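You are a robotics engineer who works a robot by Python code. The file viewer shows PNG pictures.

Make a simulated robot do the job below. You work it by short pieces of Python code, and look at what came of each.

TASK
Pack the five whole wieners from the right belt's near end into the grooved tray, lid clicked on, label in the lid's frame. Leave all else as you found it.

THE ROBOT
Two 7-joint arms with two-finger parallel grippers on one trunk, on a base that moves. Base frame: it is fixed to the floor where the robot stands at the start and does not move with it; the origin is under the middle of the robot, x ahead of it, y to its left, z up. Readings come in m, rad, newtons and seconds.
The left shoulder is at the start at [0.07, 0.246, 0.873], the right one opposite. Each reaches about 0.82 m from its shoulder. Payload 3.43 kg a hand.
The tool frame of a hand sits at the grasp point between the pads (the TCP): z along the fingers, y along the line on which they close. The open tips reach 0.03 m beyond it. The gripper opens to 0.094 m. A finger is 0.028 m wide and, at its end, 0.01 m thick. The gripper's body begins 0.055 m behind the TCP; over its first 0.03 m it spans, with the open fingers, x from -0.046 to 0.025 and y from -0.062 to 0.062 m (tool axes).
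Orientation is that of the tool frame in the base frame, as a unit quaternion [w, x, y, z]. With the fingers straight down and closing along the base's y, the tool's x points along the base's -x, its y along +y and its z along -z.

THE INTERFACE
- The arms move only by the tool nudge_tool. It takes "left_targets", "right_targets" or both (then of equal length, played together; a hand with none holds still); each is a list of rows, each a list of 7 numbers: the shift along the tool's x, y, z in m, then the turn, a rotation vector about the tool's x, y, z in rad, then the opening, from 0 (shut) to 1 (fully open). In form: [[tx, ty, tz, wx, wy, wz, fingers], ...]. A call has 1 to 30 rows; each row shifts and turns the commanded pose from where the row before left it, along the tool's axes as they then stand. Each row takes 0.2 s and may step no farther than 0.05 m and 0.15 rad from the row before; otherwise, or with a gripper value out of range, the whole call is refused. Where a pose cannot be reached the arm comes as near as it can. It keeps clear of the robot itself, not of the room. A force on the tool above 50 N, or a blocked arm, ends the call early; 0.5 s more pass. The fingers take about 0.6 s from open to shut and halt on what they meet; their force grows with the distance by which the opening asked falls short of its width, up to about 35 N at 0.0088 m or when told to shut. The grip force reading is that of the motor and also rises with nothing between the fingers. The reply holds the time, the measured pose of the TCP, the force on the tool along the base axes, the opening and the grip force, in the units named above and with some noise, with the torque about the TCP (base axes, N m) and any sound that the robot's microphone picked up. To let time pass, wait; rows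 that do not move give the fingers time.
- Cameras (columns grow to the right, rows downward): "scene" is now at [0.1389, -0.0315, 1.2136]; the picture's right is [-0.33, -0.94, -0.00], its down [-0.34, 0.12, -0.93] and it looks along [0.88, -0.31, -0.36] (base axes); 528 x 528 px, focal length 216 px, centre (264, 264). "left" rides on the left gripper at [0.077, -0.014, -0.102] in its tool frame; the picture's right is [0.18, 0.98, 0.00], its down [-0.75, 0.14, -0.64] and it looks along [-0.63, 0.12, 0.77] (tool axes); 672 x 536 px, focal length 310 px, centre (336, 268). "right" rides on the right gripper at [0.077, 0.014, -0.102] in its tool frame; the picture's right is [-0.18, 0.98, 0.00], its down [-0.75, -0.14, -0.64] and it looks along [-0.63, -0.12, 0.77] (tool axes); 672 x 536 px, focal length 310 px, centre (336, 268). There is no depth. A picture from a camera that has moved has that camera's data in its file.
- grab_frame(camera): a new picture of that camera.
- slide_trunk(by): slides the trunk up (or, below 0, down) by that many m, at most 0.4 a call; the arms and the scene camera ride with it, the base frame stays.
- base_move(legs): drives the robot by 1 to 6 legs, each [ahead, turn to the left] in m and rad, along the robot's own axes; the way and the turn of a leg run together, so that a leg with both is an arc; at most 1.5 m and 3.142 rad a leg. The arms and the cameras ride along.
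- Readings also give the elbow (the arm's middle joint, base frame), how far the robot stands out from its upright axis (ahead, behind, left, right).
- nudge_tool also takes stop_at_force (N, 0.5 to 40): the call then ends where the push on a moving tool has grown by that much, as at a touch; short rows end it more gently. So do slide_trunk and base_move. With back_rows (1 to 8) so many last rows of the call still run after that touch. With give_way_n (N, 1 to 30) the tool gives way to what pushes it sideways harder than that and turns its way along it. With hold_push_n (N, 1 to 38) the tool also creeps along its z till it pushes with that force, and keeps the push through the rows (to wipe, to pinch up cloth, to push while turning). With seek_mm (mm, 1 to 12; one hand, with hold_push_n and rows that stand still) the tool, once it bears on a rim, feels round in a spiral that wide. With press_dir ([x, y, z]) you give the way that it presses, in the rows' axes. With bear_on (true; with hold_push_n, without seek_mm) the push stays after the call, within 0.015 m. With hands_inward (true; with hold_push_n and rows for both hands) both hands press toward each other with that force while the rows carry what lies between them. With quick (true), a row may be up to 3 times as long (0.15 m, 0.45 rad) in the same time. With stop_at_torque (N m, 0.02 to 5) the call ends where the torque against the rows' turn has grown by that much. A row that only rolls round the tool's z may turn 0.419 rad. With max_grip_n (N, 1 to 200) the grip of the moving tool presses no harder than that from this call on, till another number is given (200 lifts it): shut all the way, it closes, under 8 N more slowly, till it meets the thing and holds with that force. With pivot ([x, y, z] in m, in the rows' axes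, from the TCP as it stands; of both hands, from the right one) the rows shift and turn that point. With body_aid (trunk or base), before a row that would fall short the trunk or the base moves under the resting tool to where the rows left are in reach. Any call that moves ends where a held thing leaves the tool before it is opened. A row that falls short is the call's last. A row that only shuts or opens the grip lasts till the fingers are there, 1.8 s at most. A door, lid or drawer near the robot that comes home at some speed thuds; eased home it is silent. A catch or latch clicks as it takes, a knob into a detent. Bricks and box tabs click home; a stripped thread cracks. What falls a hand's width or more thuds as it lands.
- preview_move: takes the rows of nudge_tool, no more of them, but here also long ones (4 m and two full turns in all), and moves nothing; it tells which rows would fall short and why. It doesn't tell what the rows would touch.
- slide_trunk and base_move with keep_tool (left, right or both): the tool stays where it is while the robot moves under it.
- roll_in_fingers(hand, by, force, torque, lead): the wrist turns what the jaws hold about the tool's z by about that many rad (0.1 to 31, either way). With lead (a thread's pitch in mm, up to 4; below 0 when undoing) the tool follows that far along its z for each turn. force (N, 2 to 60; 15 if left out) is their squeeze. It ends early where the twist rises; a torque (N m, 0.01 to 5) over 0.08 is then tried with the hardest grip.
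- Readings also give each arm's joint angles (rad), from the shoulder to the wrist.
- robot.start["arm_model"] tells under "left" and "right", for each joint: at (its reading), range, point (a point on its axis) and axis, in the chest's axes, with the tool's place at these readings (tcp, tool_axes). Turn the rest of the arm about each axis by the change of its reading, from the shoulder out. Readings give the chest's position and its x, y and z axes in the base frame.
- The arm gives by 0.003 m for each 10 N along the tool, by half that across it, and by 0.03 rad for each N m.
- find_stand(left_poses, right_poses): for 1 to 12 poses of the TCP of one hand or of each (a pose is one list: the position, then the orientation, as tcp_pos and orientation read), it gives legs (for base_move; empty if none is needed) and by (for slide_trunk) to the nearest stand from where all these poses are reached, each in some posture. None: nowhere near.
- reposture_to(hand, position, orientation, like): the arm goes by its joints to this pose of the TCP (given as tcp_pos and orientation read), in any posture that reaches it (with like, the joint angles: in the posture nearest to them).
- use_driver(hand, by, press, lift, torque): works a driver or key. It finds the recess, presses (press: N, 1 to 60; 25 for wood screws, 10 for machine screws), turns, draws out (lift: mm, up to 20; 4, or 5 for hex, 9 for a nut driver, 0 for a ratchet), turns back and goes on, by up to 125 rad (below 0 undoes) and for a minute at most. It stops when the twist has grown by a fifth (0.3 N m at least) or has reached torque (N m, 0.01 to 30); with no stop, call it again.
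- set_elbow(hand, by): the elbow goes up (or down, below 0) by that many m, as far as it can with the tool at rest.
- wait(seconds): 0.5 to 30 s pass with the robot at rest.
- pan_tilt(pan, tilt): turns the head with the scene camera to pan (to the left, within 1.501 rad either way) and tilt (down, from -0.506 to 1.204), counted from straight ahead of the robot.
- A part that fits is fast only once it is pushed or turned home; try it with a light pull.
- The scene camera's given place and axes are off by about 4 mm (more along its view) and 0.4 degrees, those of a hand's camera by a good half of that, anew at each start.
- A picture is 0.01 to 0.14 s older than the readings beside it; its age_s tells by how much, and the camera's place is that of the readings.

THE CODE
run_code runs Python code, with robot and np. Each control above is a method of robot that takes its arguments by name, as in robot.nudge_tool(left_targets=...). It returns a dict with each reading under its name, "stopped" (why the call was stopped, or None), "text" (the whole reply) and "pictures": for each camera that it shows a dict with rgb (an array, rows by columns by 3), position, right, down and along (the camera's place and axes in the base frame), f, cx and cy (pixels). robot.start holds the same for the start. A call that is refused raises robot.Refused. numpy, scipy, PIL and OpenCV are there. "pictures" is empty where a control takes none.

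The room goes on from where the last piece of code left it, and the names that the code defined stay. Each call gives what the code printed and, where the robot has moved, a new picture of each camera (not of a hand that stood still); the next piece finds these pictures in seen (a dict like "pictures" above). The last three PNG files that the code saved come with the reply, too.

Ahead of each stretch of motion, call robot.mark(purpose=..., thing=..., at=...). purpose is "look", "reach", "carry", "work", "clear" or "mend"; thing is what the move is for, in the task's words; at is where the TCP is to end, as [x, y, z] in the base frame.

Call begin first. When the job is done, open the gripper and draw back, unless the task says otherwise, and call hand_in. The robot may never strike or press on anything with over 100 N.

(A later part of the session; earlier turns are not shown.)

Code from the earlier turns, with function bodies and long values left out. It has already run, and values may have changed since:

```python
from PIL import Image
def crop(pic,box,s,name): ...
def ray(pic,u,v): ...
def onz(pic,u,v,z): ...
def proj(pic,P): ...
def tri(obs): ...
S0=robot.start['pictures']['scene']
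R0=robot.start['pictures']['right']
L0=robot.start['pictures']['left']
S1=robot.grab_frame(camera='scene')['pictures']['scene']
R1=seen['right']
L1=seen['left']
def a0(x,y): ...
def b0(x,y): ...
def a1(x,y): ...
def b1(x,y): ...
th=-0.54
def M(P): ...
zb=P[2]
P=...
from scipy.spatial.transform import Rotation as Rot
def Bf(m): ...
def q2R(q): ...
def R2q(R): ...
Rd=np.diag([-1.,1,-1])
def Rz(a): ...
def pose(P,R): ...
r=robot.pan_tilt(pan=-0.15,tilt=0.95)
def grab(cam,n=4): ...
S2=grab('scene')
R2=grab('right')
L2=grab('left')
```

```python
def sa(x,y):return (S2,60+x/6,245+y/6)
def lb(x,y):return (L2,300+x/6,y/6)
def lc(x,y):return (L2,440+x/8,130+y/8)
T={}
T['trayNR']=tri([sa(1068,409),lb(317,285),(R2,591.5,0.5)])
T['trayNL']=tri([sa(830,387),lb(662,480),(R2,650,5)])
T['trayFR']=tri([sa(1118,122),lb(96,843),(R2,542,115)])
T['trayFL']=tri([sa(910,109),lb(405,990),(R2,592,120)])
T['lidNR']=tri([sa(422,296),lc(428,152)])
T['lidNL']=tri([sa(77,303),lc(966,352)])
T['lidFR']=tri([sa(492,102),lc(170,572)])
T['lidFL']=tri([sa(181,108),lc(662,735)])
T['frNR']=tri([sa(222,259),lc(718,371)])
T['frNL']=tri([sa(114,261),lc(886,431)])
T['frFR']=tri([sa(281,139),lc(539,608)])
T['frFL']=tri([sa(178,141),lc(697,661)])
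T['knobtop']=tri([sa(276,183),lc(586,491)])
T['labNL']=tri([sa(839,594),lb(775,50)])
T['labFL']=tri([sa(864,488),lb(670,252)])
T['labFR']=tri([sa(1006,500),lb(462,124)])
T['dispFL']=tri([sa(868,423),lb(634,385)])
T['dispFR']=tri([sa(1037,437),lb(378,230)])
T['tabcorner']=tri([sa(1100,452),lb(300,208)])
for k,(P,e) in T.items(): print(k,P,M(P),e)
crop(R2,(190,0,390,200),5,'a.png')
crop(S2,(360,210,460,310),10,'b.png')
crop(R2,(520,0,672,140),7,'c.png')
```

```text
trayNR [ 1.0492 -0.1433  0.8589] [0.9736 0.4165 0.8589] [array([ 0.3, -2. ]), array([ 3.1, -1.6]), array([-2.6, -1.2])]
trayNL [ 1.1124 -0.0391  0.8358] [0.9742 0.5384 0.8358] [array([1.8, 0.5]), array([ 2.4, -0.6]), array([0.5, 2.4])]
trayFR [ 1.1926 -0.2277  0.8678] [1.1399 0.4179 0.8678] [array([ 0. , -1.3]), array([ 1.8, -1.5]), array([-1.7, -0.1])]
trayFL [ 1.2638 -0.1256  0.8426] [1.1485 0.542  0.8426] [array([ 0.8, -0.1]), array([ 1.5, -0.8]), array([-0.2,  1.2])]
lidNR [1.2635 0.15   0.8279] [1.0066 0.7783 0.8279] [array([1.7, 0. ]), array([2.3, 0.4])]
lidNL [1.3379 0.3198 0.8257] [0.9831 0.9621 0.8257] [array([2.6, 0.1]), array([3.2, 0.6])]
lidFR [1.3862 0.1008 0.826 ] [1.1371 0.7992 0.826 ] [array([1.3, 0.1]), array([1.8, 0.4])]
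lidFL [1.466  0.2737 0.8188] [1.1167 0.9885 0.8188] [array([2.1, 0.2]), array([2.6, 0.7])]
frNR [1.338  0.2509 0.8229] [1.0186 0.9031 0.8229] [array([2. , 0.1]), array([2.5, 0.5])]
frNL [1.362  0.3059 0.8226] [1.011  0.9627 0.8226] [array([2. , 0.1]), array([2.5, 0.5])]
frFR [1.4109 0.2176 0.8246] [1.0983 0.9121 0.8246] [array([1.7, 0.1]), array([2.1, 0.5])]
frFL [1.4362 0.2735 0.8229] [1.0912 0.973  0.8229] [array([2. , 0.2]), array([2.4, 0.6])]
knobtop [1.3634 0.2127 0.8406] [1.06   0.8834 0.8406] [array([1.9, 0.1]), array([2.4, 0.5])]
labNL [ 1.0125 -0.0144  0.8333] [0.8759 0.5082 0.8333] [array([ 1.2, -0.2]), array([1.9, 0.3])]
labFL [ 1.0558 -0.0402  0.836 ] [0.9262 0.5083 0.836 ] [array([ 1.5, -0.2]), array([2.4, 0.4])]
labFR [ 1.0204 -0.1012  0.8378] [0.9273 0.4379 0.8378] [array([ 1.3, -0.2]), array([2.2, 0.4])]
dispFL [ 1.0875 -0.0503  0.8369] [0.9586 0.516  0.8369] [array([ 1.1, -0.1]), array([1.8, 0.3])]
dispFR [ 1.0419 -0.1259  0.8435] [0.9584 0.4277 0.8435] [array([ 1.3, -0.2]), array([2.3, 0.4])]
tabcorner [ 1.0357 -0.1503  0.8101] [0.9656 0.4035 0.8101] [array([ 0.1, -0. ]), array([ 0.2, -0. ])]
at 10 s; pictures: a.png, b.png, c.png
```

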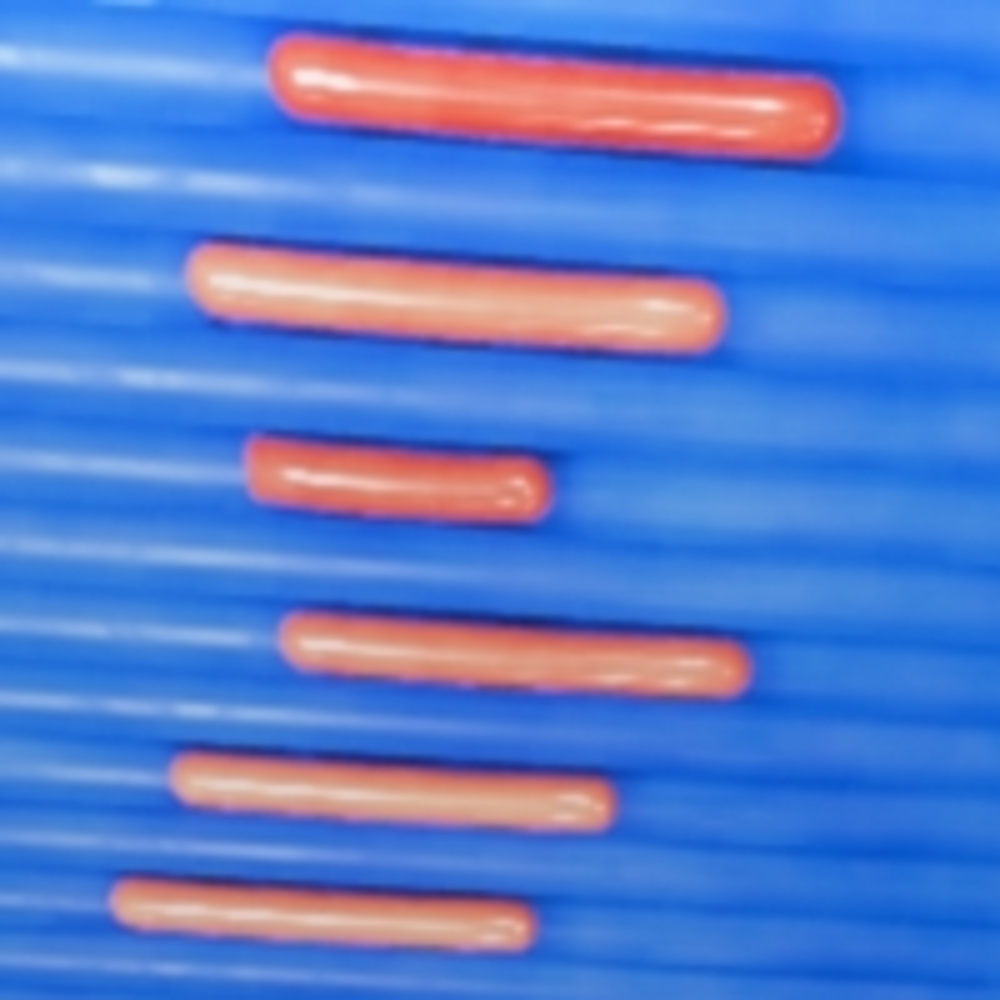

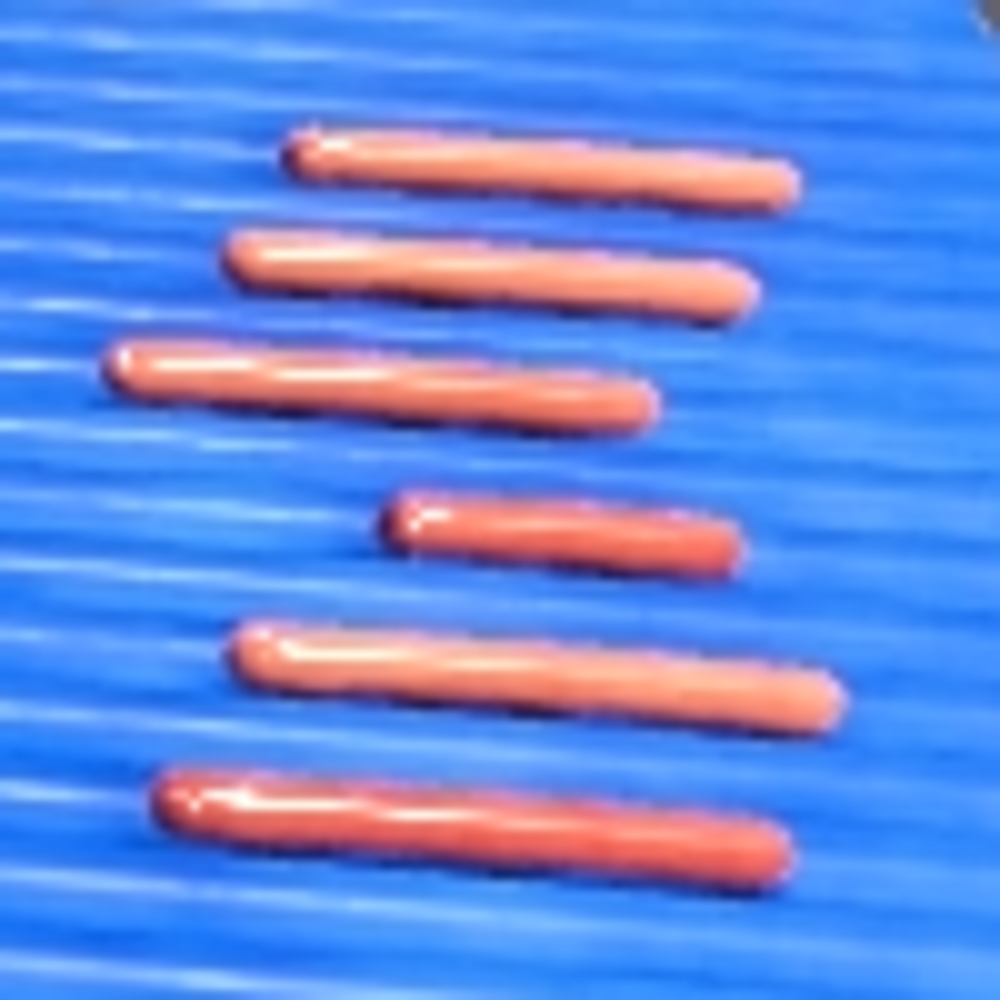

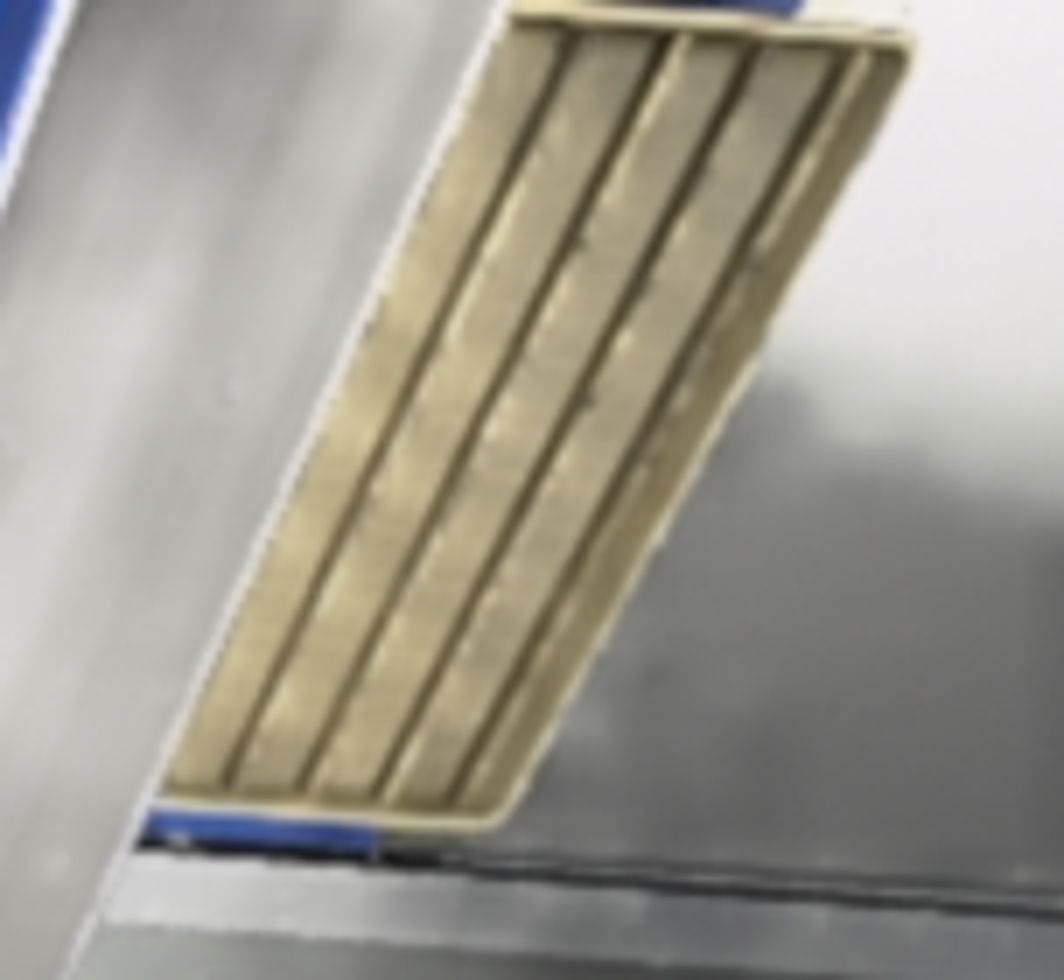

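```python
import cv2
from scipy.optimize import least_squares
from scipy import ndimage as ndi
def ra(x,y):return (R2,190+x/5,y/5)
def sb(x,y):return (S2,360+x/10,210+y/10)
W=[((842,119),(268,73),(152,798),(796,856)),((727,318),(186,279),(227,653),(848,706)),((551,490),(247,468),(380,521),(745,550)),((751,669),(279,640),(103,368),(660,407)),((617,807),(170,778),(222,258),(760,294)),((536,928),(110,901),(283,153),(802,187))]
Wc=[]
for a,b,c,d in W:
    P1,e1=tri([ra(*a),sb(*c)]);P2,e2=tri([ra(*b),sb(*d)])
    print(M(P1),M(P2),np.linalg.norm(P1-P2),e1,e2)
    Wc.append((P1+P2)/2)
AM=robot.start['arm_model']
def fk(side,q):
    m=AM[side];R=np.eye(3);t=np.zeros(3);pts=[]
    for i in range(7):
        p=np.array(m['point'][i]);a=np.array(m['axis'][i]);a=a/np.linalg.norm(a)
        pts.append(R@p+t)
        Ri=Rot.from_rotvec(a*(q[i]-m['at'][i])).as_matrix()
        t=R@(p-Ri@p)+t;R=R@Ri
    return R@np.array(m['tcp'])+t,R@np.array(m['tool_axes']).T,pts
st=r
def ik(side,P,R,q0,chest=None):
    cp=np.array(st['chest position']);cR=np.array(st['chest axes']).T
    if chest is not None: cp,cR=chest
    p=cR.T@(np.array(P)-cp);Rr=cR.T@R
    rg=np.array(AM[side]['range']);q0=np.clip(q0,rg[:,0]+.03,rg[:,1]-.03)
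    def f(q):
        a,b,_=fk(side,q)
        return np.r_[(a-p)*100,Rot.from_matrix(b@Rr.T).as_rotvec()*30,(q-q0)*0.03]
    s=least_squares(f,q0,bounds=(rg[:,0]+.02,rg[:,1]-.02))
    a,b,pts=fk(side,s.x)
    return s.x,np.linalg.norm(a-p),np.linalg.norm(Rot.from_matrix(b@Rr.T).as_rotvec()),cR@pts[3]+cp
print(fk('right',st['right_joint angles'])[0],np.array(st['chest axes'])@(np.array(st['right_tcp_pos'])-st['chest position']))
for yaw in (-np.pi/2,np.pi/2):
    q=np.array(st['right_joint angles'])
    for P,y in [(Wc[0]+[0,0,.02],yaw),(Bf([1.06,0.48,0.86]),yaw+np.pi/2),(Wc[5]+[0,0,.02],yaw)]:
        q,e1,e2,el=ik('right',P,Rz(th+y)@Rd,q);print(q,round(e1,4),round(e2,4),M(el))
```

```text
[1.0286 0.0521 0.9615] [ 1.0288 -0.1057  0.9643] 0.15782747112297443 [array([0.2, 0.4]), array([0.2, 0.2])] [array([-1. , -1.1]), array([-0.6, -0.4])]
[1.0768 0.0237 0.962 ] [ 1.0771 -0.1349  0.9648] 0.15859535809147576 [array([0.1, 0.2]), array([0.1, 0.1])] [array([-1.2, -1.2]), array([-0.8, -0.4])]
[ 1.1258 -0.0278  0.9641] [ 1.1243 -0.1221  0.9687] 0.09440152162038803 [array([0.2, 0.3]), array([0.1, 0.1])] [array([-0.9, -0.9]), array([-0.6, -0.3])]
[1.1755 0.0396 0.9631] [ 1.1755 -0.1173  0.9673] 0.1569760471565195 [array([0.5, 0.7]), array([0.3, 0.3])] [array([-0.2, -0.1]), array([-0.1, -0. ])]
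[ 1.225  -0.0042  0.964 ] [ 1.2231 -0.1597  0.9696] 0.15552167197314265 [array([0.3, 0.4]), array([0.2, 0.2])] [array([-0.4, -0.3]), array([-0.2, -0.1])]
[ 1.2726 -0.0327  0.9654] [ 1.2699 -0.1876  0.971 ] 0.15506366719479428 [array([0.4, 0.5]), array([0.3, 0.3])] [array([-0.1, -0.1]), array([-0.1, -0. ])]
[ 0.4053 -0.3828  0.2328] [ 0.4045 -0.3826  0.2338]
[ 2.4607 -0.3814 -0.8272  2.302   1.3054 -1.0235  0.7031] 0.0 0.0 [0.8945 0.2052 1.3753]
[ 2.0314 -0.3814  0.5162  1.2783 -0.1917 -0.9187  1.381 ] 0.0 0.0 [0.9413 0.2526 1.2668]
[ 2.2817  0.6101 -0.1622  1.0688  0.0832 -1.2993  1.739 ] 0.0 0.0 [ 0.9673 -0.0418  1.3037]
[ 2.9471  0.2323 -0.5461  2.3016 -0.0089 -0.6487 -1.5778] 0.0 0.0 [0.8304 0.0131 1.441 ]
[ 2.031  -0.3814  0.5161  1.2775 -0.1915 -0.9192 -1.7607] 0.0 0.0 [0.9414 0.2526 1.2667]
[ 2.2813  0.6104 -0.162   1.0681  0.0832 -1.2997 -1.4027] 0.0 0.0 [ 0.9674 -0.0418  1.3036]
at 10 s; pictures: none, as the robot has not moved
```

```python
from scipy.spatial.transform import Slerp
def cur(side): return np.array(st[side+'_tcp_pos']),q2R(st[side+'_orientation'])
G={'left':1.0,'right':1.0}
def plan(side,wps,vmax=0.045,wmax=0.135,blend=0.03,start=None,n=None):
    # wps: list of (P,R,g); smooth path with rounded corners and eased ends
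    P0,R0_=start if start is not None else cur(side)
    Ps=[P0]+[np.array(w[0],float) for w in wps];Rs=[R0_]+[w[1] for w in wps];gs=[G[side]]+[w[2] for w in wps]
    d=[max(np.linalg.norm(Ps[i+1]-Ps[i])/vmax,Rot.from_matrix(Rs[i].T@Rs[i+1]).magnitude()/wmax,1e-3) for i in range(len(wps))]
    s=np.r_[0,np.cumsum(d)];L=s[-1]
    sl=Slerp(s,Rot.from_matrix(Rs))
    if n is None: n=int(np.ceil(L+1.0))
    w=np.ones(n)
    if n>=3: w[0]=0.6;w[-1]=0.4
    u=np.minimum(np.cumsum(w)/w.sum()*L,L)
    out=[];PA=np.array(Ps)
    for x in u:
        h=min(blend/vmax,x,L-x);xs=np.clip(np.linspace(x-h,x+h,9),0,L)
        P=np.array([np.interp(xs,s,PA[:,k]).mean() for k in range(3)])
        out.append((P,sl(xs).mean().as_matrix(),float(np.interp(x,s,gs))))
    rows=[];P,R=P0,R0_
    for Pn,Rn,g in out:
        rows.append([float(v) for v in np.r_[R.T@(Pn-P),Rot.from_matrix(R.T@Rn).as_rotvec(),g]]);P,R=Pn,Rn
    return rows,out
def show(side):
    P,R=cur(side)
    print(side,'M',M(P),'rot',Rot.from_matrix(Rz(-th)@R@Rd.T).as_rotvec(),'w',st[side+'_gripper_width'],'gf',st[side+'_grip_force'],'F',st[side+'_wrist_force'],'T',st[side+'_torque'],'q',st[side+'_joint angles'],'el',M(st[side+'_elbow']),'stop',st['stopped'],'chest z',st['chest position'][2],{k:v for k,v in st.items() if k not in robot.start})
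def nud(side,rows,**kw):
    global st
    st=robot.nudge_tool(**{side+'_targets':rows},**kw);G[side]=rows[-1][6];show(side);return st
def go(side,wps,vmax=0.045,wmax=0.135,blend=0.03,**kw):
    rows,_=plan(side,wps,vmax,wmax,blend)
    assert len(rows)<=30,len(rows)
    return nud(side,rows,**kw)
def mark(p,t,P): robot.mark(purpose=p,thing=t,at=[round(float(v),4) for v in P])
RW=Rz(th-np.pi/2)@Rd
wp=[(Wc[0]+[0,0,0.09],RW,0.42)]
rows,_=plan('right',wp)
pv=robot.preview_move(right_targets=rows);print(len(rows),pv['text'])
```

```text
15 right hand would fall short: row 5, 6, 7, 8, 9, 10, 11, 12 (row 5: the arm would meet the robot's body; short by 0.023 m and 0.122 rad; another posture of the arm reaches the last pose; with body_aid the robot looks for a place from which the rows are in reach)
at 10 s; pictures: scene
```

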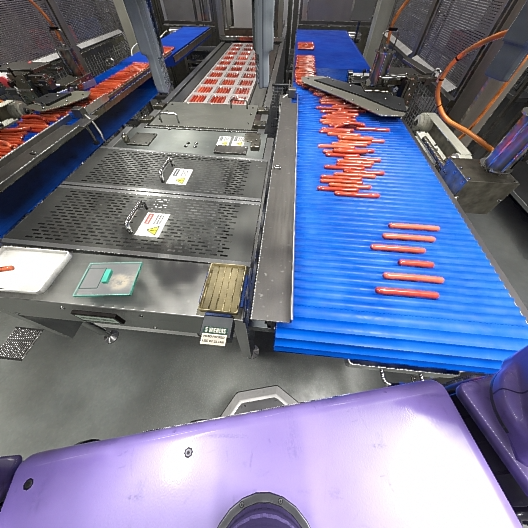

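```python
def prev(side,wps,**kw):
    rows,_=plan(side,wps,**kw)
    if len(rows)>30: rows,_=plan(side,wps,n=30,**kw)
    pv=robot.preview_move(**{side+'_targets':rows});print(len(rows),pv['text'])
P0,Rc=cur('right')
RW2=Rz(th+np.pi/2)@Rd
prev('right',[(Wc[0]+[0,0,0.09],RW2,0.42)])
prev('right',[(Wc[0]+[0,0,0.09],Rc,0.42)])
prev('right',[(Bf([1.09,-0.02,1.2]),Rz(th-0.2)@Rd,0.7),(Wc[0]+[0,0,0.09],RW,0.42)])
prev('right',[(Bf([1.12,-0.05,1.25]),Rz(th-0.6)@Rd,0.7),(Wc[0]+[0,0,0.09],RW,0.42)])
prev('right',[(Wc[5]+[0,0,0.09],RW,0.42)])
```

```text
11 right hand would fall short: row 4, 5, 6, 7, 8, 9, 10, 11 (row 4: the arm would meet the robot's body; short by 0.03 m and 0.105 rad; another posture of the arm reaches the last pose; with body_aid the robot looks for a place from which the rows are in reach)
10 right hand would fall short: row 3, 4, 5, 6, 7, 8, 9, 10 (row 3: the arm would meet the robot's body; short by 0.005 m and 0.0 rad; another posture of the arm reaches the last pose; with body_aid the robot looks for a place from which the rows are in reach)
16 every row is in reach
15 every row is in reach
15 every row is in reach
at 10 s; pictures: scene
```

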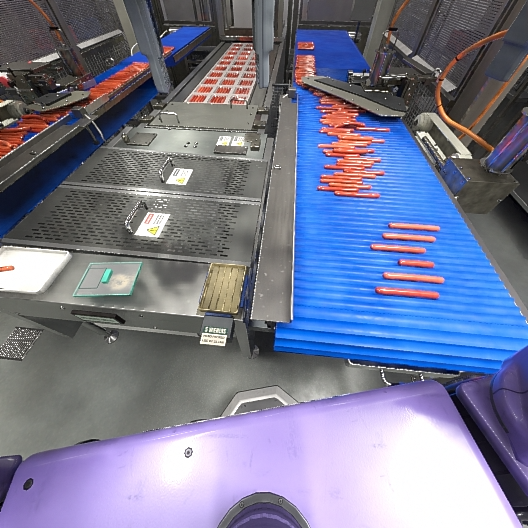

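```python
RT=Rz(th)@Rd
def Ry(a): return Rz(th+a)@Rd
path=[(Bf([1.11,-0.04,1.25]),Ry(-0.6),0.7),(Wc[0]+[0,0,0.09],RW,0.42),(Wc[0]+[0,0,0.025],RW,0.42),(Wc[0]+[0,0,0.08],RW,0.42),(Bf([1.06,0.47,1.05]),RT,0.42),(Bf([1.06,0.53,0.87]),RT,0.42)]
def longrows(side,wps,start=None):
    P,R=start if start is not None else cur(side);rows=[]
    for Pn,Rn,g in wps:
        rows.append([float(v) for v in np.r_[R.T@(Pn-P),Rot.from_matrix(R.T@Rn).as_rotvec(),g]]);P,R=np.array(Pn),Rn
    return rows
pv=robot.preview_move(right_targets=longrows('right',path));print(pv['text'],pv.keys())
prev('right',path[:2])
```

```text
right hand would fall short: row 5, 6 (row 5: the arm would meet the robot's body; short by 0.387 m and 1.222 rad; another posture of the arm reaches the last pose; with body_aid the robot looks for a place from which the rows are in reach) dict_keys(['stopped', 'text', 'right hand would fall short', 'pictures'])
15 every row is in reach
at 10 s; pictures: scene
```

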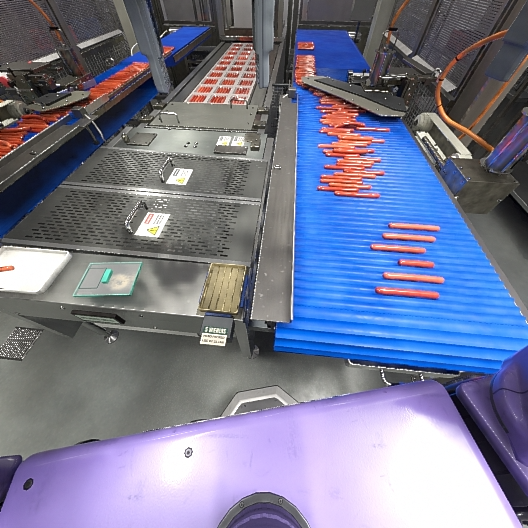

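```python
def ikz(side,P,R,ez,q0,chest=None):
    cp=np.array(st['chest position']);cR=np.array(st['chest axes']).T
    if chest is not None: cp,cR=chest
    p=cR.T@(np.array(P)-cp);Rr=cR.T@R
    rg=np.array(AM[side]['range']);q0=np.clip(q0,rg[:,0]+.03,rg[:,1]-.03)
    def f(q):
        a,b,pts=fk(side,q)
        return np.r_[(a-p)*100,Rot.from_matrix(b@Rr.T).as_rotvec()*30,(q-q0)*0.01,(pts[3][2]+cp[2]-ez)*3]
    s=least_squares(f,q0,bounds=(rg[:,0]+.02,rg[:,1]-.02),max_nfev=60)
    a,b,pts=fk(side,s.x)
    return s.x,np.linalg.norm(a-p),np.linalg.norm(Rot.from_matrix(b@Rr.T).as_rotvec()),cR@pts[3]+cp
for ez in (1.35,1.28,1.2):
  q=np.array([2.3,0.7,0.6,2.0,-0.5,-1.3,1.5])
  print(ez)
  for P,R in [(Wc[0]+[0,0,.09],RW),(Wc[0]+[0,0,.025],RW),(Bf([1.08,0.22,1.05]),Ry(-.8)),(Bf([1.06,0.47,1.04]),RT),(Bf([1.06,0.53,0.87]),RT),(Wc[5]+[0,0,.025],RW)]:
    q,e1,e2,el=ikz('right',P,R,ez,q);print(q,round(e1,4),round(e2,4),M(el))
for mid in ([1.12,0.2,1.05],[1.16,0.2,1.05]):
    p2=path[:4]+[(Bf(mid),Ry(-.8),0.42)]+path[4:]
    print(robot.preview_move(right_targets=longrows('right',p2))['text'])
p2=[(Wc[5]+[0,0,0.09],RW,0.42),(Wc[5]+[0,0,0.025],RW,0.42),(Wc[5]+[0,0,0.08],RW,0.42)]+path[4:]
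print(robot.preview_move(right_targets=longrows('right',p2))['text'])
```

```text
1.35
[ 2.7106 -0.3814 -0.8224  2.2729  1.0188 -1.1266  0.9514] 0.0 0.0001 [0.8405 0.1909 1.4159]
[ 2.4797 -0.3814 -0.8274  2.3018  1.2823 -1.0278  0.7201] 0.0 0.0 [0.8908 0.2042 1.3789]
[ 2.8814 -0.3814 -0.0275  2.025   0.7694 -1.0616  1.1065] 0.0 0.0 [0.8005 0.2004 1.4252]
[ 2.3244 -0.1259  0.8079  1.3901 -0.1755 -1.3219  1.5721] 0.0001 0.0002 [0.9328 0.1844 1.3527]
[ 1.86   -0.3814  0.6884  1.0236 -0.3687 -1.1562  1.5651] 0.0002 0.0003 [0.9501 0.259  1.2256]
[ 2.2514  0.4775 -0.3533  1.0687  0.3572 -1.2898  1.6056] 0.0 0.0001 [ 0.9765 -0.0107  1.3101]
1.28
[ 2.7102 -0.3814 -0.8226  2.2727  1.0192 -1.1268  0.9512] 0.0001 0.0002 [0.8406 0.191  1.4159]
[ 2.4791 -0.3814 -0.8277  2.3016  1.2828 -1.0282  0.7199] 0.0001 0.0002 [0.8909 0.2042 1.3788]
[ 2.8813 -0.3814 -0.0276  2.0249  0.7694 -1.0617  1.1065] 0.0 0.0001 [0.8006 0.2004 1.4252]
[ 1.9841  0.0839  1.2379  1.3901 -0.608  -1.6497  1.9459] 0.0 0.0 [0.9938 0.1447 1.2808]
[ 1.8591 -0.3814  0.6889  1.0226 -0.3693 -1.1571  1.5656] 0.0001 0.0001 [0.9501 0.259  1.2254]
[ 2.2847  0.8439  0.2079  1.0682 -0.3322 -1.4371  1.9838] 0.0 0.0 [ 0.9503 -0.0903  1.2799]
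1.2
[ 2.7098 -0.3814 -0.8229  2.2725  1.0196 -1.1271  0.951 ] 0.0002 0.0003 [0.8407 0.191  1.4158]
[ 2.4785 -0.3814 -0.8281  2.3013  1.2834 -1.0287  0.7196] 0.0002 0.0003 [0.891  0.2043 1.3787]
[ 2.8812 -0.3814 -0.0276  2.0248  0.7695 -1.0617  1.1065] 0.0001 0.0001 [0.8006 0.2004 1.4252]
[ 1.7094  0.1308  1.5675  1.3901 -0.7943 -1.9668  2.1658] 0.0002 0.0005 [1.0142 0.1377 1.213 ]
[ 1.7352 -0.2685  0.9166  1.0217 -0.6594 -1.2884  1.7173] 0.0 0.0 [0.971  0.2379 1.1998]
[ 1.8875  1.1314  1.1091  1.0681 -0.812  -1.7913  2.286 ] 0.0 0.0001 [ 0.937  -0.1336  1.2061]
every row is in reach
every row is in reach
every row is in reach
at 10 s; pictures: scene
```

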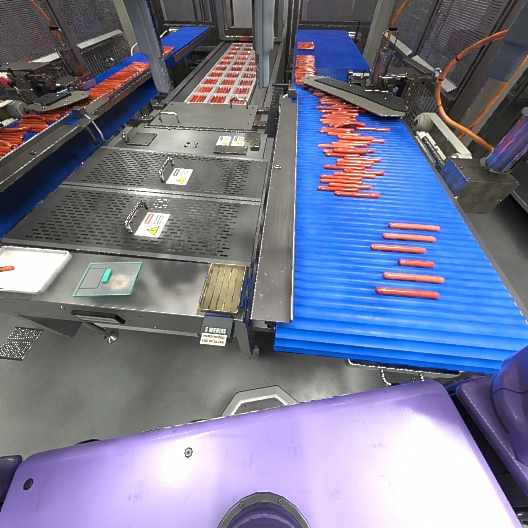

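```python
mark("reach","first whole wiener",Wc[5]+[0,0,0.025])
go('right',[(Wc[5]+[0,0,0.085],RW,0.42)])
R3=grab('right');S3=grab('scene');L3=grab('left')
R3['tcp']=cur('right')
crop(R3,(0,0,672,536),1.8,'a.png')
```

```text
right M [ 1.2719 -0.1112  1.0518] rot [-0.0018  0.0064 -1.575 ] w 0.041 gf 0.1 F [0.0, 0.6, 0.5] T [0.0, 0.0, -0.01] q [2.1, 0.161, -0.932, 1.028, 1.201, -1.593, 1.405] el [0.9964 0.0674 1.2991] stop None chest z 1.1731 {"right joints allow a turn about the tool's z of": [1.571, -5.061]}
at 14 s; pictures: scene, right, a.png
```

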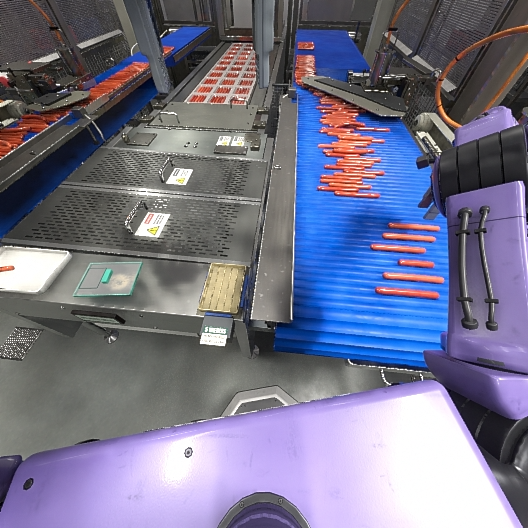

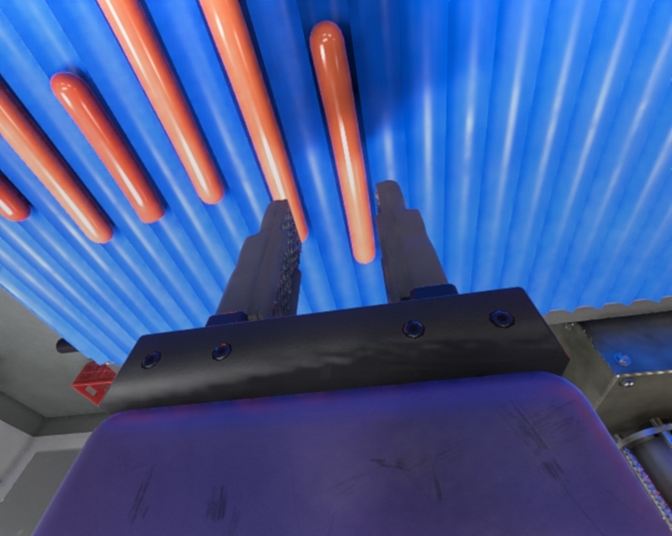

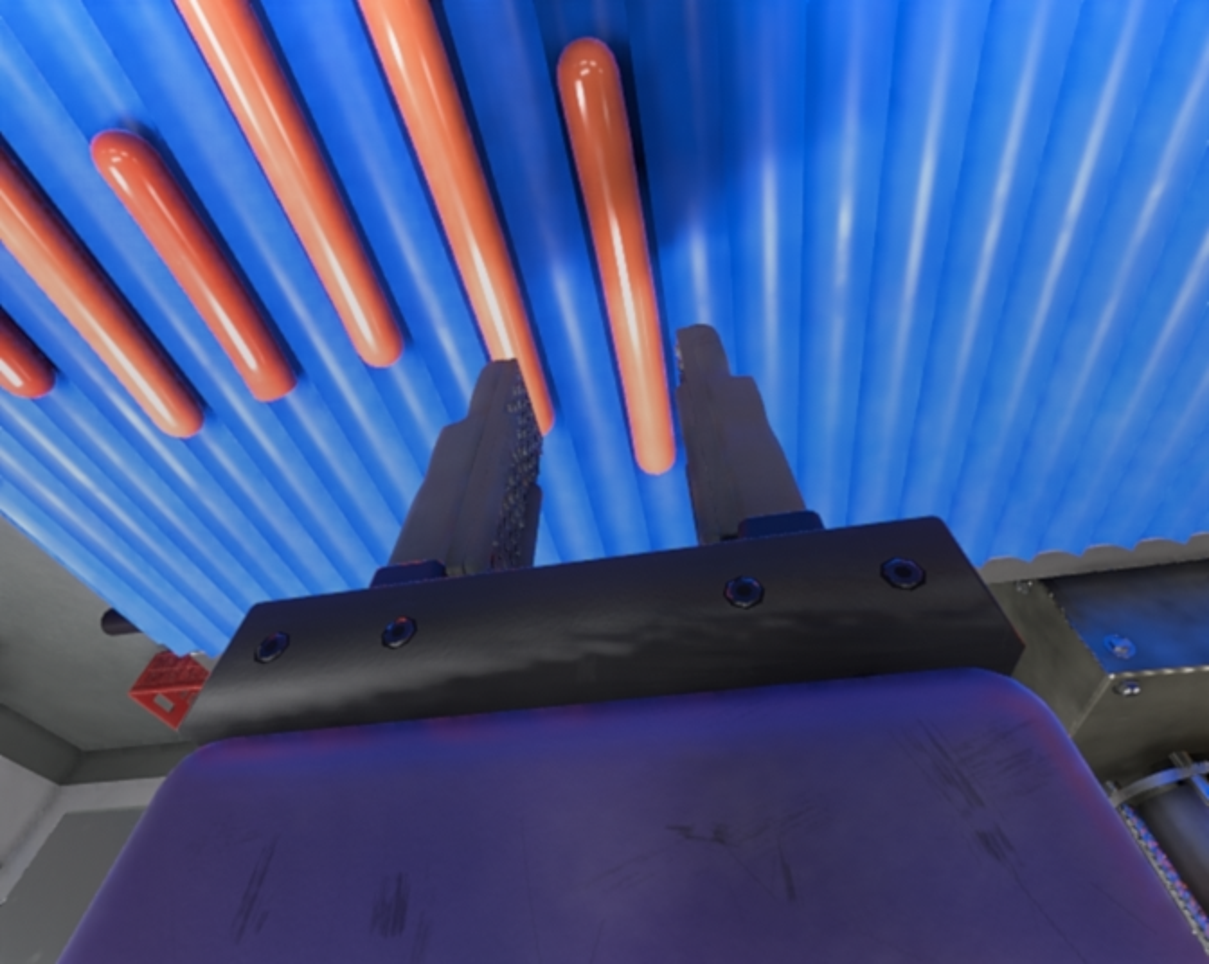

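```python
for p,c in ((S2,'s'),(S3,'s'),(R2,'r'),(R3,'r'),(L2,'l'),(L3,'l'),(S0,'s'),(S1,'s'),(R0,'r'),(R1,'r'),(L0,'l'),(L1,'l')): p['cam']=c
CAL={c:np.zeros(7) for c in 'srl'}
def campose(pic,cal=None):
    c=(cal or CAL)[pic['cam']]
    Rc=np.array([pic['right'],pic['down'],pic['along']]).T
    return np.array(pic['position'])+Rc@c[:3],Rc@Rot.from_rotvec(c[3:6]).as_matrix(),c[6]
def rays(pic,uv,cal=None):
    o,Rc,k=campose(pic,cal)
    xy=(np.atleast_2d(uv)-[pic['cx'],pic['cy']])/pic['f']
    xy=xy*(1+k*(xy**2).sum(1))[:,None]
    d=np.c_[xy,np.ones(len(xy))]@Rc.T
    return o,d/np.linalg.norm(d,axis=1)[:,None]
def projc(pic,P,cal=None):
    o,Rc,k=campose(pic,cal)
    d=(np.atleast_2d(P)-o)@Rc;xu=d[:,:2]/d[:,2:];xy=xu.copy()
    for i in range(5): xy=xu/(1+k*(xy**2).sum(1))[:,None]
    return xy*pic['f']+[pic['cx'],pic['cy']]
def crossings(F):
    a,b=F[:,:-1],F[:,1:];m=(a*b<0);y,x=np.nonzero(m);p1=np.c_[x+a[m]/(a[m]-b[m])+.5,y+.5]
    a,b=F[:-1],F[1:];m=(a*b<0);y,x=np.nonzero(m);p2=np.c_[x+.5,y+a[m]/(a[m]-b[m])+.5]
    return np.r_[p1,p2]
def wedge(pic):
    im=pic['rgb'].astype(float);F=im[...,0]-im[...,2]
    mx=ndi.maximum_filter(F,7);mn=ndi.minimum_filter(F,7)
    p=crossings(F-(mx+mn)/2+1e-3);ii=p.astype(int)
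    return p[(mx[ii[:,1],ii[:,0]]>60)&(mn[ii[:,1],ii[:,0]]<-60)]
def segdist(o,d,A,B):
    a=A-o;u=B-A
    ap=a-d*(d@a)[:,None];up=u-d*(d@u)[:,None]
    t=np.clip(-(ap*up).sum(1)/(up*up).sum(1),0,1)
    return np.linalg.norm(ap+up*t[:,None],axis=1),np.linalg.norm(a+u*t[:,None],axis=1)
def wmodel(x,i):
    c=Bf([x[2*i],x[2*i+1],x[10]]);u=Bf([-np.sin(x[11]),np.cos(x[11]),0])*(x[12]/2-x[13])
    return c-u,c+u
idx=[0,1,3,4,5]
xw=np.r_[np.array([M(Wc[i])[:2] for i in idx]).ravel(),0.965,0,0.157,0.0105]
sig=np.r_[[.003]*3,[.005]*3,0.01]
def unp(x): return {c:x[7*i:7*i+7] for i,c in enumerate('srl')}
def assign(pics,xw,tol):
    obs=[]
    for pic in pics:
        e=wedge(pic);o,d=rays(pic,e)
        for i in range(5):
            if i in pic.get('gone',()): continue
            ds,rg=segdist(o,d,*wmodel(xw,i));m=np.abs(ds-xw[13])<tol
            if m.sum()>10: obs.append((pic,i,e[m][::2]))
    return obs
def wres(xw,cal,obs):
    out=[]
    for pic,i,e in obs:
        o,d=rays(pic,e,cal);ds,rg=segdist(o,d,*wmodel(xw,i));out.append((ds-xw[13])/rg*pic['f'])
    return out
xc=np.zeros(21)
for tol in (0.009,0.004):
    wobs=assign([S2,R2,R3,L2],xw,tol)
    s=least_squares(lambda x:np.r_[np.concatenate(wres(x[21:],unp(x),wobs))*0.5,x[:21]/np.tile(sig,3)],np.r_[xc,xw],x_scale=0.003,loss='soft_l1')
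    xc,xw=s.x[:21],s.x[21:];CAL=unp(xc)
    print(CAL,xw)
print([(o[0]['cam'],o[1],len(r_),round(r_.mean(),2),round(r_.std(),2)) for o,r_ in zip(wobs,wres(xw,CAL,wobs))])
P,R=R3['tcp']
for sy in (-1,1):
    print(projc(R3,[P+R@np.array([x,sy*y,0.03]) for x in (0.014,0.007) for y in (0.0205,0.0305)]))
crop(R3,(220,160,460,330),5,'a.png')
```

```text
{'s': array([ 0.0033, -0.0138,  0.0064,  0.0007,  0.0017,  0.0003, -0.0162]), 'r': array([-0.0007, -0.0195,  0.0002, -0.0426, -0.0308, -0.0161,  0.0026]), 'l': array([ 0.0031,  0.0027, -0.0019, -0.0062,  0.0003, -0.0058,  0.0156])} [ 1.0372 -0.029   1.0833 -0.0579  1.1763 -0.044   1.2332 -0.0889  1.2737
 -0.1166  0.9798 -0.0053  0.176   0.0087]
{'s': array([ 0.0025, -0.0105,  0.0027,  0.0034,  0.0021, -0.0006, -0.008 ]), 'r': array([-0.0018, -0.0127, -0.0001, -0.0271, -0.0371, -0.0135,  0.0065]), 'l': array([ 0.0008,  0.0012, -0.0015, -0.003 , -0.0017, -0.004 ,  0.0152])} [ 1.0334 -0.0313  1.08   -0.0604  1.1738 -0.0467  1.2322 -0.0922  1.2725
 -0.1203  0.9819 -0.0051  0.1803  0.0073]
[('s', 0, 74, np.float64(0.33), np.float64(0.45)), ('s', 1, 70, np.float64(0.35), np.float64(0.29)), ('s', 2, 60, np.float64(0.38), np.float64(0.84)), ('s', 3, 56, np.float64(0.4), np.float64(0.94)), ('s', 4, 57, np.float64(0.24), np.float64(0.44)), ('r', 0, 133, np.float64(0.55), np.float64(0.39)), ('r', 1, 125, np.float64(0.75), np.float64(0.5)), ('r', 2, 107, np.float64(0.83), np.float64(0.97)), ('r', 3, 15, np.float64(0.41), np.float64(2.69)), ('r', 4, 95, np.float64(0.86), np.float64(0.82)), ('r', 0, 13, np.float64(0.75), np.float64(1.44)), ('r', 1, 115, np.float64(0.38), np.float64(1.16)), ('r', 2, 162, np.float64(-0.01), np.float64(1.59)), ('r', 3, 267, np.float64(-0.41), np.float64(0.78)), ('r', 4, 253, np.float64(-0.18), np.float64(0.71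)), ('l', 2, 106, np.float64(0.68), np.float64(0.35)), ('l', 3, 6, np.float64(1.49), np.float64(1.39)), ('l', 4, 36, np.float64(0.57), np.float64(0.76))]
[[305.1143 217.5399]
 [284.5797 220.668 ]
 [308.8926 229.8631]
 [288.9332 232.7677]]
[[394.1947 204.0068]
 [417.1744 200.5255]
 [395.3242 217.3117]
 [417.5814 214.0865]]
at 14 s; pictures: a.png
```

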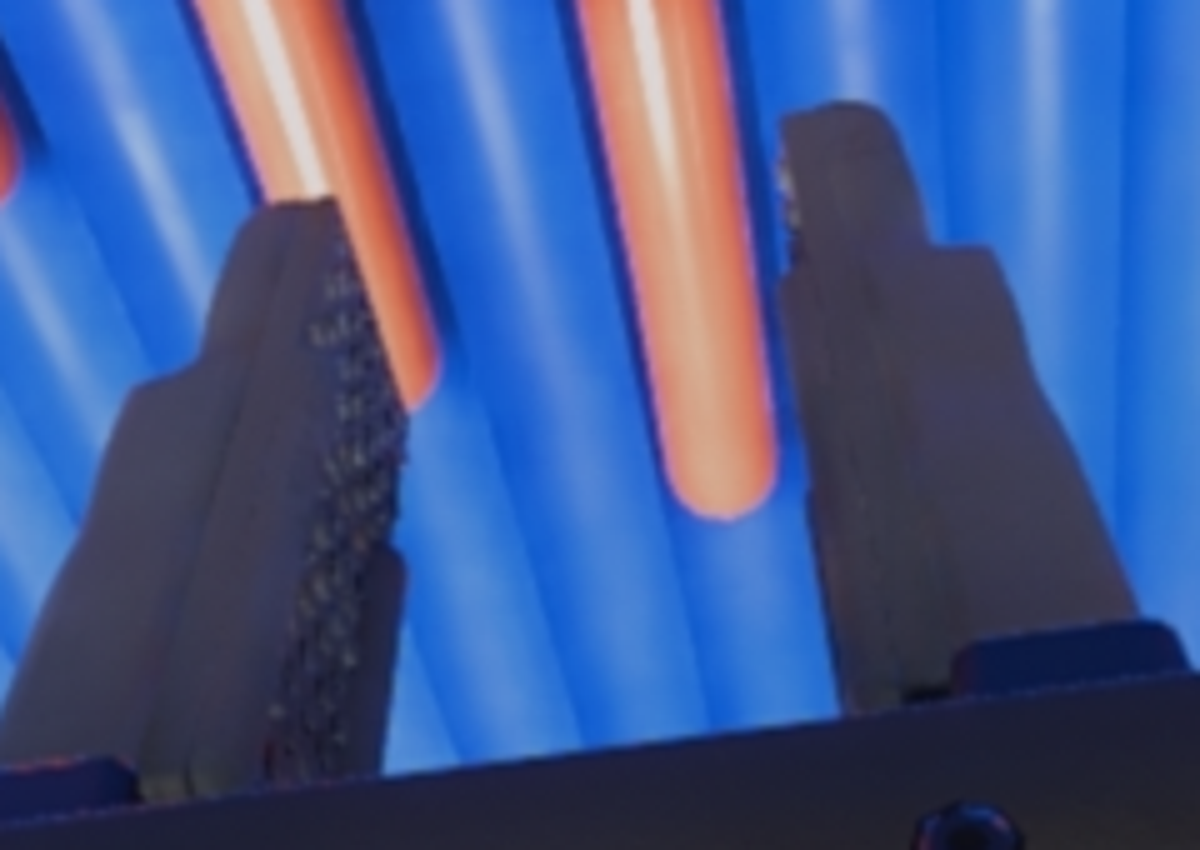

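```python
def wedge(pic):
    im=pic['rgb'].astype(float);F=im[...,0]-im[...,2]
    m=ndi.binary_fill_holes(np.pad(F>-10,1,mode='edge'))[1:-1,1:-1]
    lab,n=ndi.label(m);good=np.r_[False,ndi.mean(F,lab,np.arange(1,n+1))>-1e9]
    mx=ndi.maximum_filter(F,5);mn=ndi.minimum_filter(F,5)
    p=crossings(F+20.01);ii=p.astype(int)
    return p[(mx[ii[:,1],ii[:,0]]>60)&(mn[ii[:,1],ii[:,0]]<-60)]
def overlay(pic,pts3,box,s,name,pts2=None):
    im=cv2.resize(pic['rgb'][box[1]:box[3],box[0]:box[2]],None,fx=s,fy=s,interpolation=cv2.INTER_CUBIC).copy()
    if pts3 is not None:
      for u,v in projc(pic,pts3):
        if abs(u)<2000 and abs(v)<2000: cv2.circle(im,(int((u-box[0])*s),int((v-box[1])*s)),2,(0,255,0),-1)
    if pts2 is not None:
      for u,v in pts2: cv2.circle(im,(int((u-box[0])*s),int((v-box[1])*s)),1,(255,255,0),-1)
    Image.fromarray(im).save(name)
CAL={c:np.zeros(7) for c in 'srl'}
xw=np.r_[np.array([M(Wc[i])[:2] for i in idx]).ravel(),0.965,0,0.157,0.0105]
pts=np.concatenate([np.linspace(*wmodel(xw,i),15) for i in range(5)])
P,R=R3['tcp']
pts=np.r_[pts,[P+R@np.array([x,sy*y,z]) for x in (0.014,-0.014) for y in (0.0205,0.0305) for sy in (-1,1) for z in (0.03,0.015,0,-0.015)]]
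overlay(R3,pts,(0,0,500,340),2.5,'a.png',wedge(R3))
print(R.T@(R3['position']-P),R.T@R3['right'],R.T@R3['down'],R.T@R3['along'],R3['f'])
```

```text
[ 0.077   0.0134 -0.1009] [-0.181   0.9836  0.0007] [-0.7536 -0.1382 -0.6426] [-0.6319 -0.1168  0.7662] 310.5
at 14 s; pictures: a.png
```

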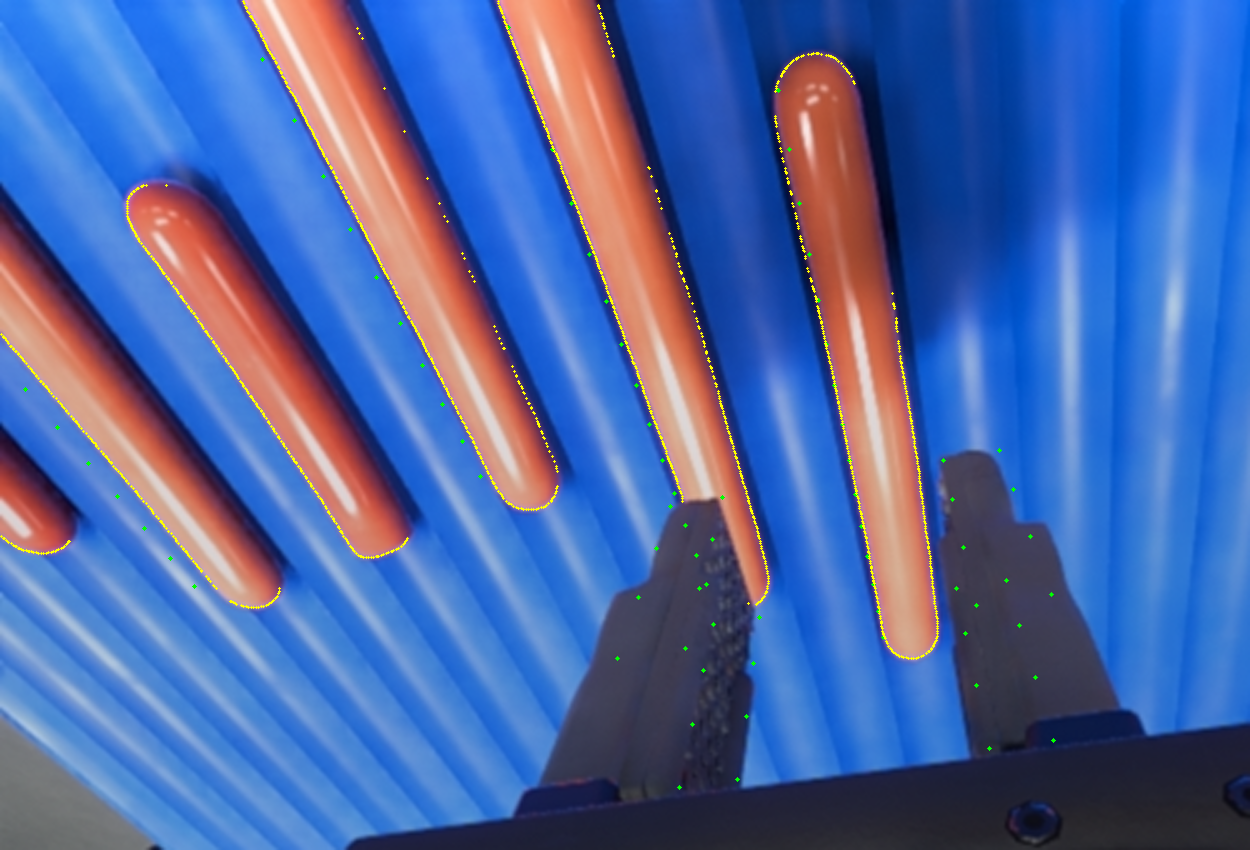

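```python
print(M(tri([ra(512,926),(R3,817/2.5,97/2.5)])[0]),M(tri([ra(135,902),(R3,910/2.5,631/2.5)])[0]),M(tri([ra(307,642),(R3,527/2.5,479/2.5)])[0]),M(tri([ra(222,280),(R3,250/2.5,580/2.5)])[0]))
xw=np.r_[np.array([M((onz(*ra(*W[i][0]),0.955)+onz(*ra(*W[i][1]),0.955))/2)[:2] for i in idx]).ravel(),0.955,0,0.16,0.0105]
sig=np.r_[[.002]*3,[.004]*3,0.01]
xc=np.zeros(21)
for tol in (0.006,0.003):
    wobs=assign([S2,R2,R3,L2],xw,tol)
    s=least_squares(lambda x:np.r_[np.concatenate(wres(x[21:],unp(x),wobs))*0.3,x[:21]/np.tile(sig,3)],np.r_[xc,xw],x_scale=0.003)
    xc,xw=s.x[:21],s.x[21:];CAL=unp(xc)
    print(CAL,xw)
print([(o[0]['cam'],o[1],len(r_),round(float(r_.mean()),2),round(float(r_.std()),2)) for o,r_ in zip(wobs,wres(xw,CAL,wobs))])
```

```text
[ 1.278  -0.0447  0.9517] [ 1.2789 -0.1857  0.953 ] [ 1.1805 -0.1131  0.9524] [ 1.08   -0.1291  0.9507]
{'s': array([-0.0002,  0.0013,  0.0002, -0.0036, -0.001 ,  0.0019, -0.0017]), 'r': array([ 0.    ,  0.0009, -0.0015, -0.0002, -0.0031, -0.0012,  0.0063]), 'l': array([ 0.0008, -0.0013, -0.    ,  0.0024,  0.0014,  0.0033,  0.0008])} [ 1.0292 -0.0301  1.0788 -0.0594  1.1796 -0.0436  1.2296 -0.0867  1.2784
 -0.1164  0.9537  0.0114  0.1583  0.009 ]
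{'s': array([-0.0002,  0.0013,  0.0004, -0.004 , -0.0011,  0.002 , -0.0024]), 'r': array([ 0.0002,  0.0011, -0.0016, -0.0002, -0.0034, -0.0014,  0.0066]), 'l': array([ 0.001 , -0.0013,  0.0001,  0.0024,  0.002 ,  0.0035, -0.0007])} [ 1.0291 -0.0301  1.0789 -0.0595  1.1796 -0.0437  1.2297 -0.0867  1.2785
 -0.1165  0.9537  0.0115  0.1584  0.009 ]
[('s', 0, 76, -0.02, 0.15), ('s', 1, 72, -0.05, 0.18), ('s', 2, 63, -0.05, 0.17), ('s', 3, 59, -0.06, 0.17), ('s', 4, 59, -0.18, 0.24), ('r', 0, 139, 0.03, 0.22), ('r', 1, 128, 0.09, 0.29), ('r', 2, 110, 0.09, 0.26), ('r', 3, 102, 0.13, 0.17), ('r', 4, 93, 0.11, 0.22), ('r', 0, 20, 0.1, 0.27), ('r', 1, 108, -0.14, 0.2), ('r', 2, 201, -0.24, 0.38), ('r', 3, 238, 0.02, 0.53), ('r', 4, 231, 0.12, 0.52), ('l', 2, 105, 0.09, 0.13), ('l', 3, 62, 0.05, 0.12), ('l', 4, 37, -0.06, 0.19)]
at 14 s; pictures: none, as the robot has not moved
```

```python
def onzc(pic,uv,z):
    o,d=rays(pic,uv);return o+d*((z-o[2])/d[:,2])[:,None]
def rect(pic,e1r,e2r,z,res=0.00025):
    # top view: up = +e1, left = +e2
    a=np.arange(e1r[1],e1r[0],-res);b=np.arange(e2r[1],e2r[0],-res)
    A,B=np.meshgrid(a,b,indexing='ij')
    P=Bf([A.ravel(),B.ravel(),np.full(A.size,z)]).T
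    uv=(projc(pic,P)-0.5).astype(np.float32)
    return cv2.remap(pic['rgb'],uv[:,0].reshape(A.shape),uv[:,1].reshape(A.shape),cv2.INTER_CUBIC)
im=rect(R3,(1.25,1.50),(-0.2,-0.03),0.95)
for k in range(-1,9):
    y=int((1.50-(1.2785+0.0125+0.025*k))/0.00025);cv2.line(im,(330,y),(350,y),(255,255,0),1)
Image.fromarray(im).save('a.png')
crop(R3,(540,270,672,330),9,'b.png')
```

```text
at 14 s; pictures: a.png, b.png
```

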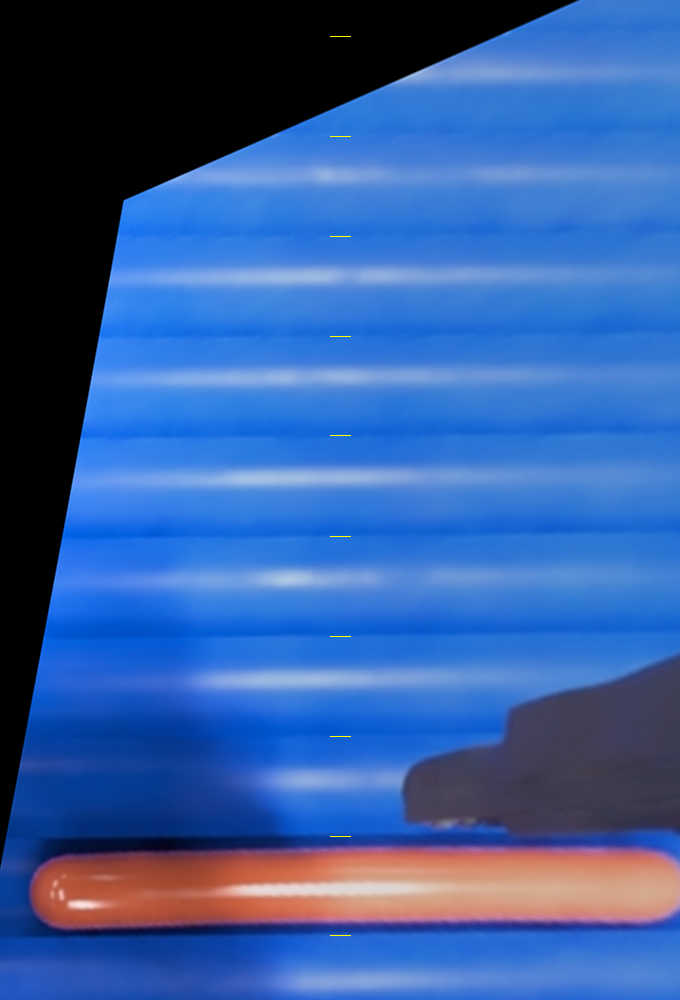

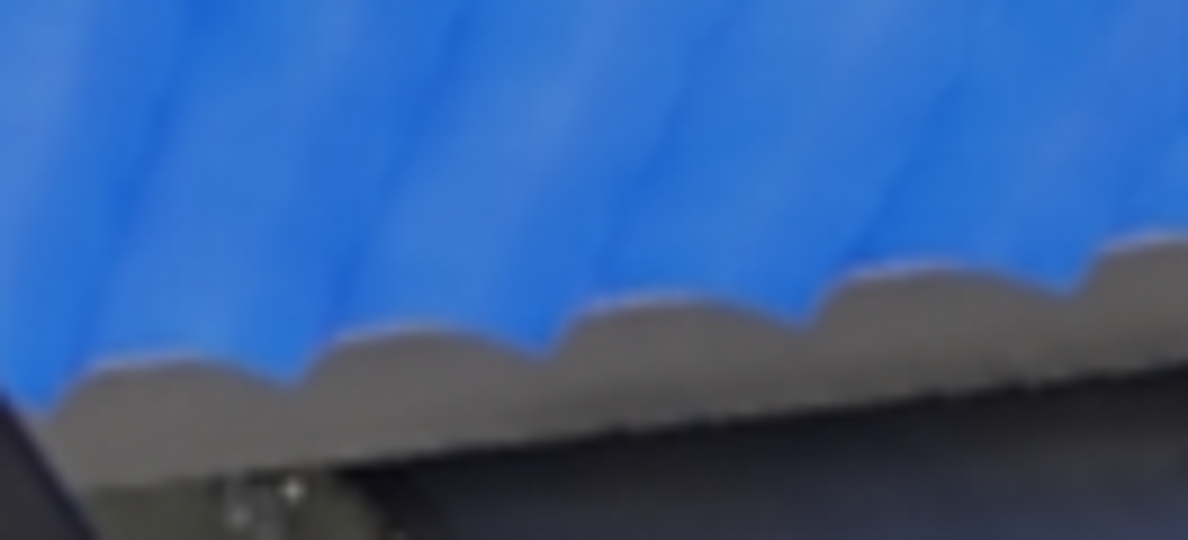

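```python
dth=0.0115
RW=Ry(-np.pi/2+dth);RT=Ry(dth)
def WP(i,z): return Bf([xw[2*i],xw[2*i+1],z])
mark("reach","first whole wiener",WP(4,0.9805))
go('right',[(WP(4,1.01),RW,0.29),(WP(4,0.9845),RW,0.27)],vmax=0.03,blend=0.01)
R4=grab('right',2);R4['cam']='r'
crop(R4,(220,100,460,330),4,'a.png')
```

```text
right M [ 1.2789 -0.1166  0.9857] rot [ 0.0027 -0.0015 -1.5571] w 0.0261 gf 0.0 F [0.3, 0.2, 0.1] T [0.01, 0.05, 0.02] q [1.965, 0.188, -0.908, 1.002, 1.236, -1.471, 1.318] el [1.0093 0.0662 1.2626] stop None chest z 1.1733 {"right joints allow a turn about the tool's z of": [1.571, -5.061]}
at 15 s; pictures: scene, right, a.png
```

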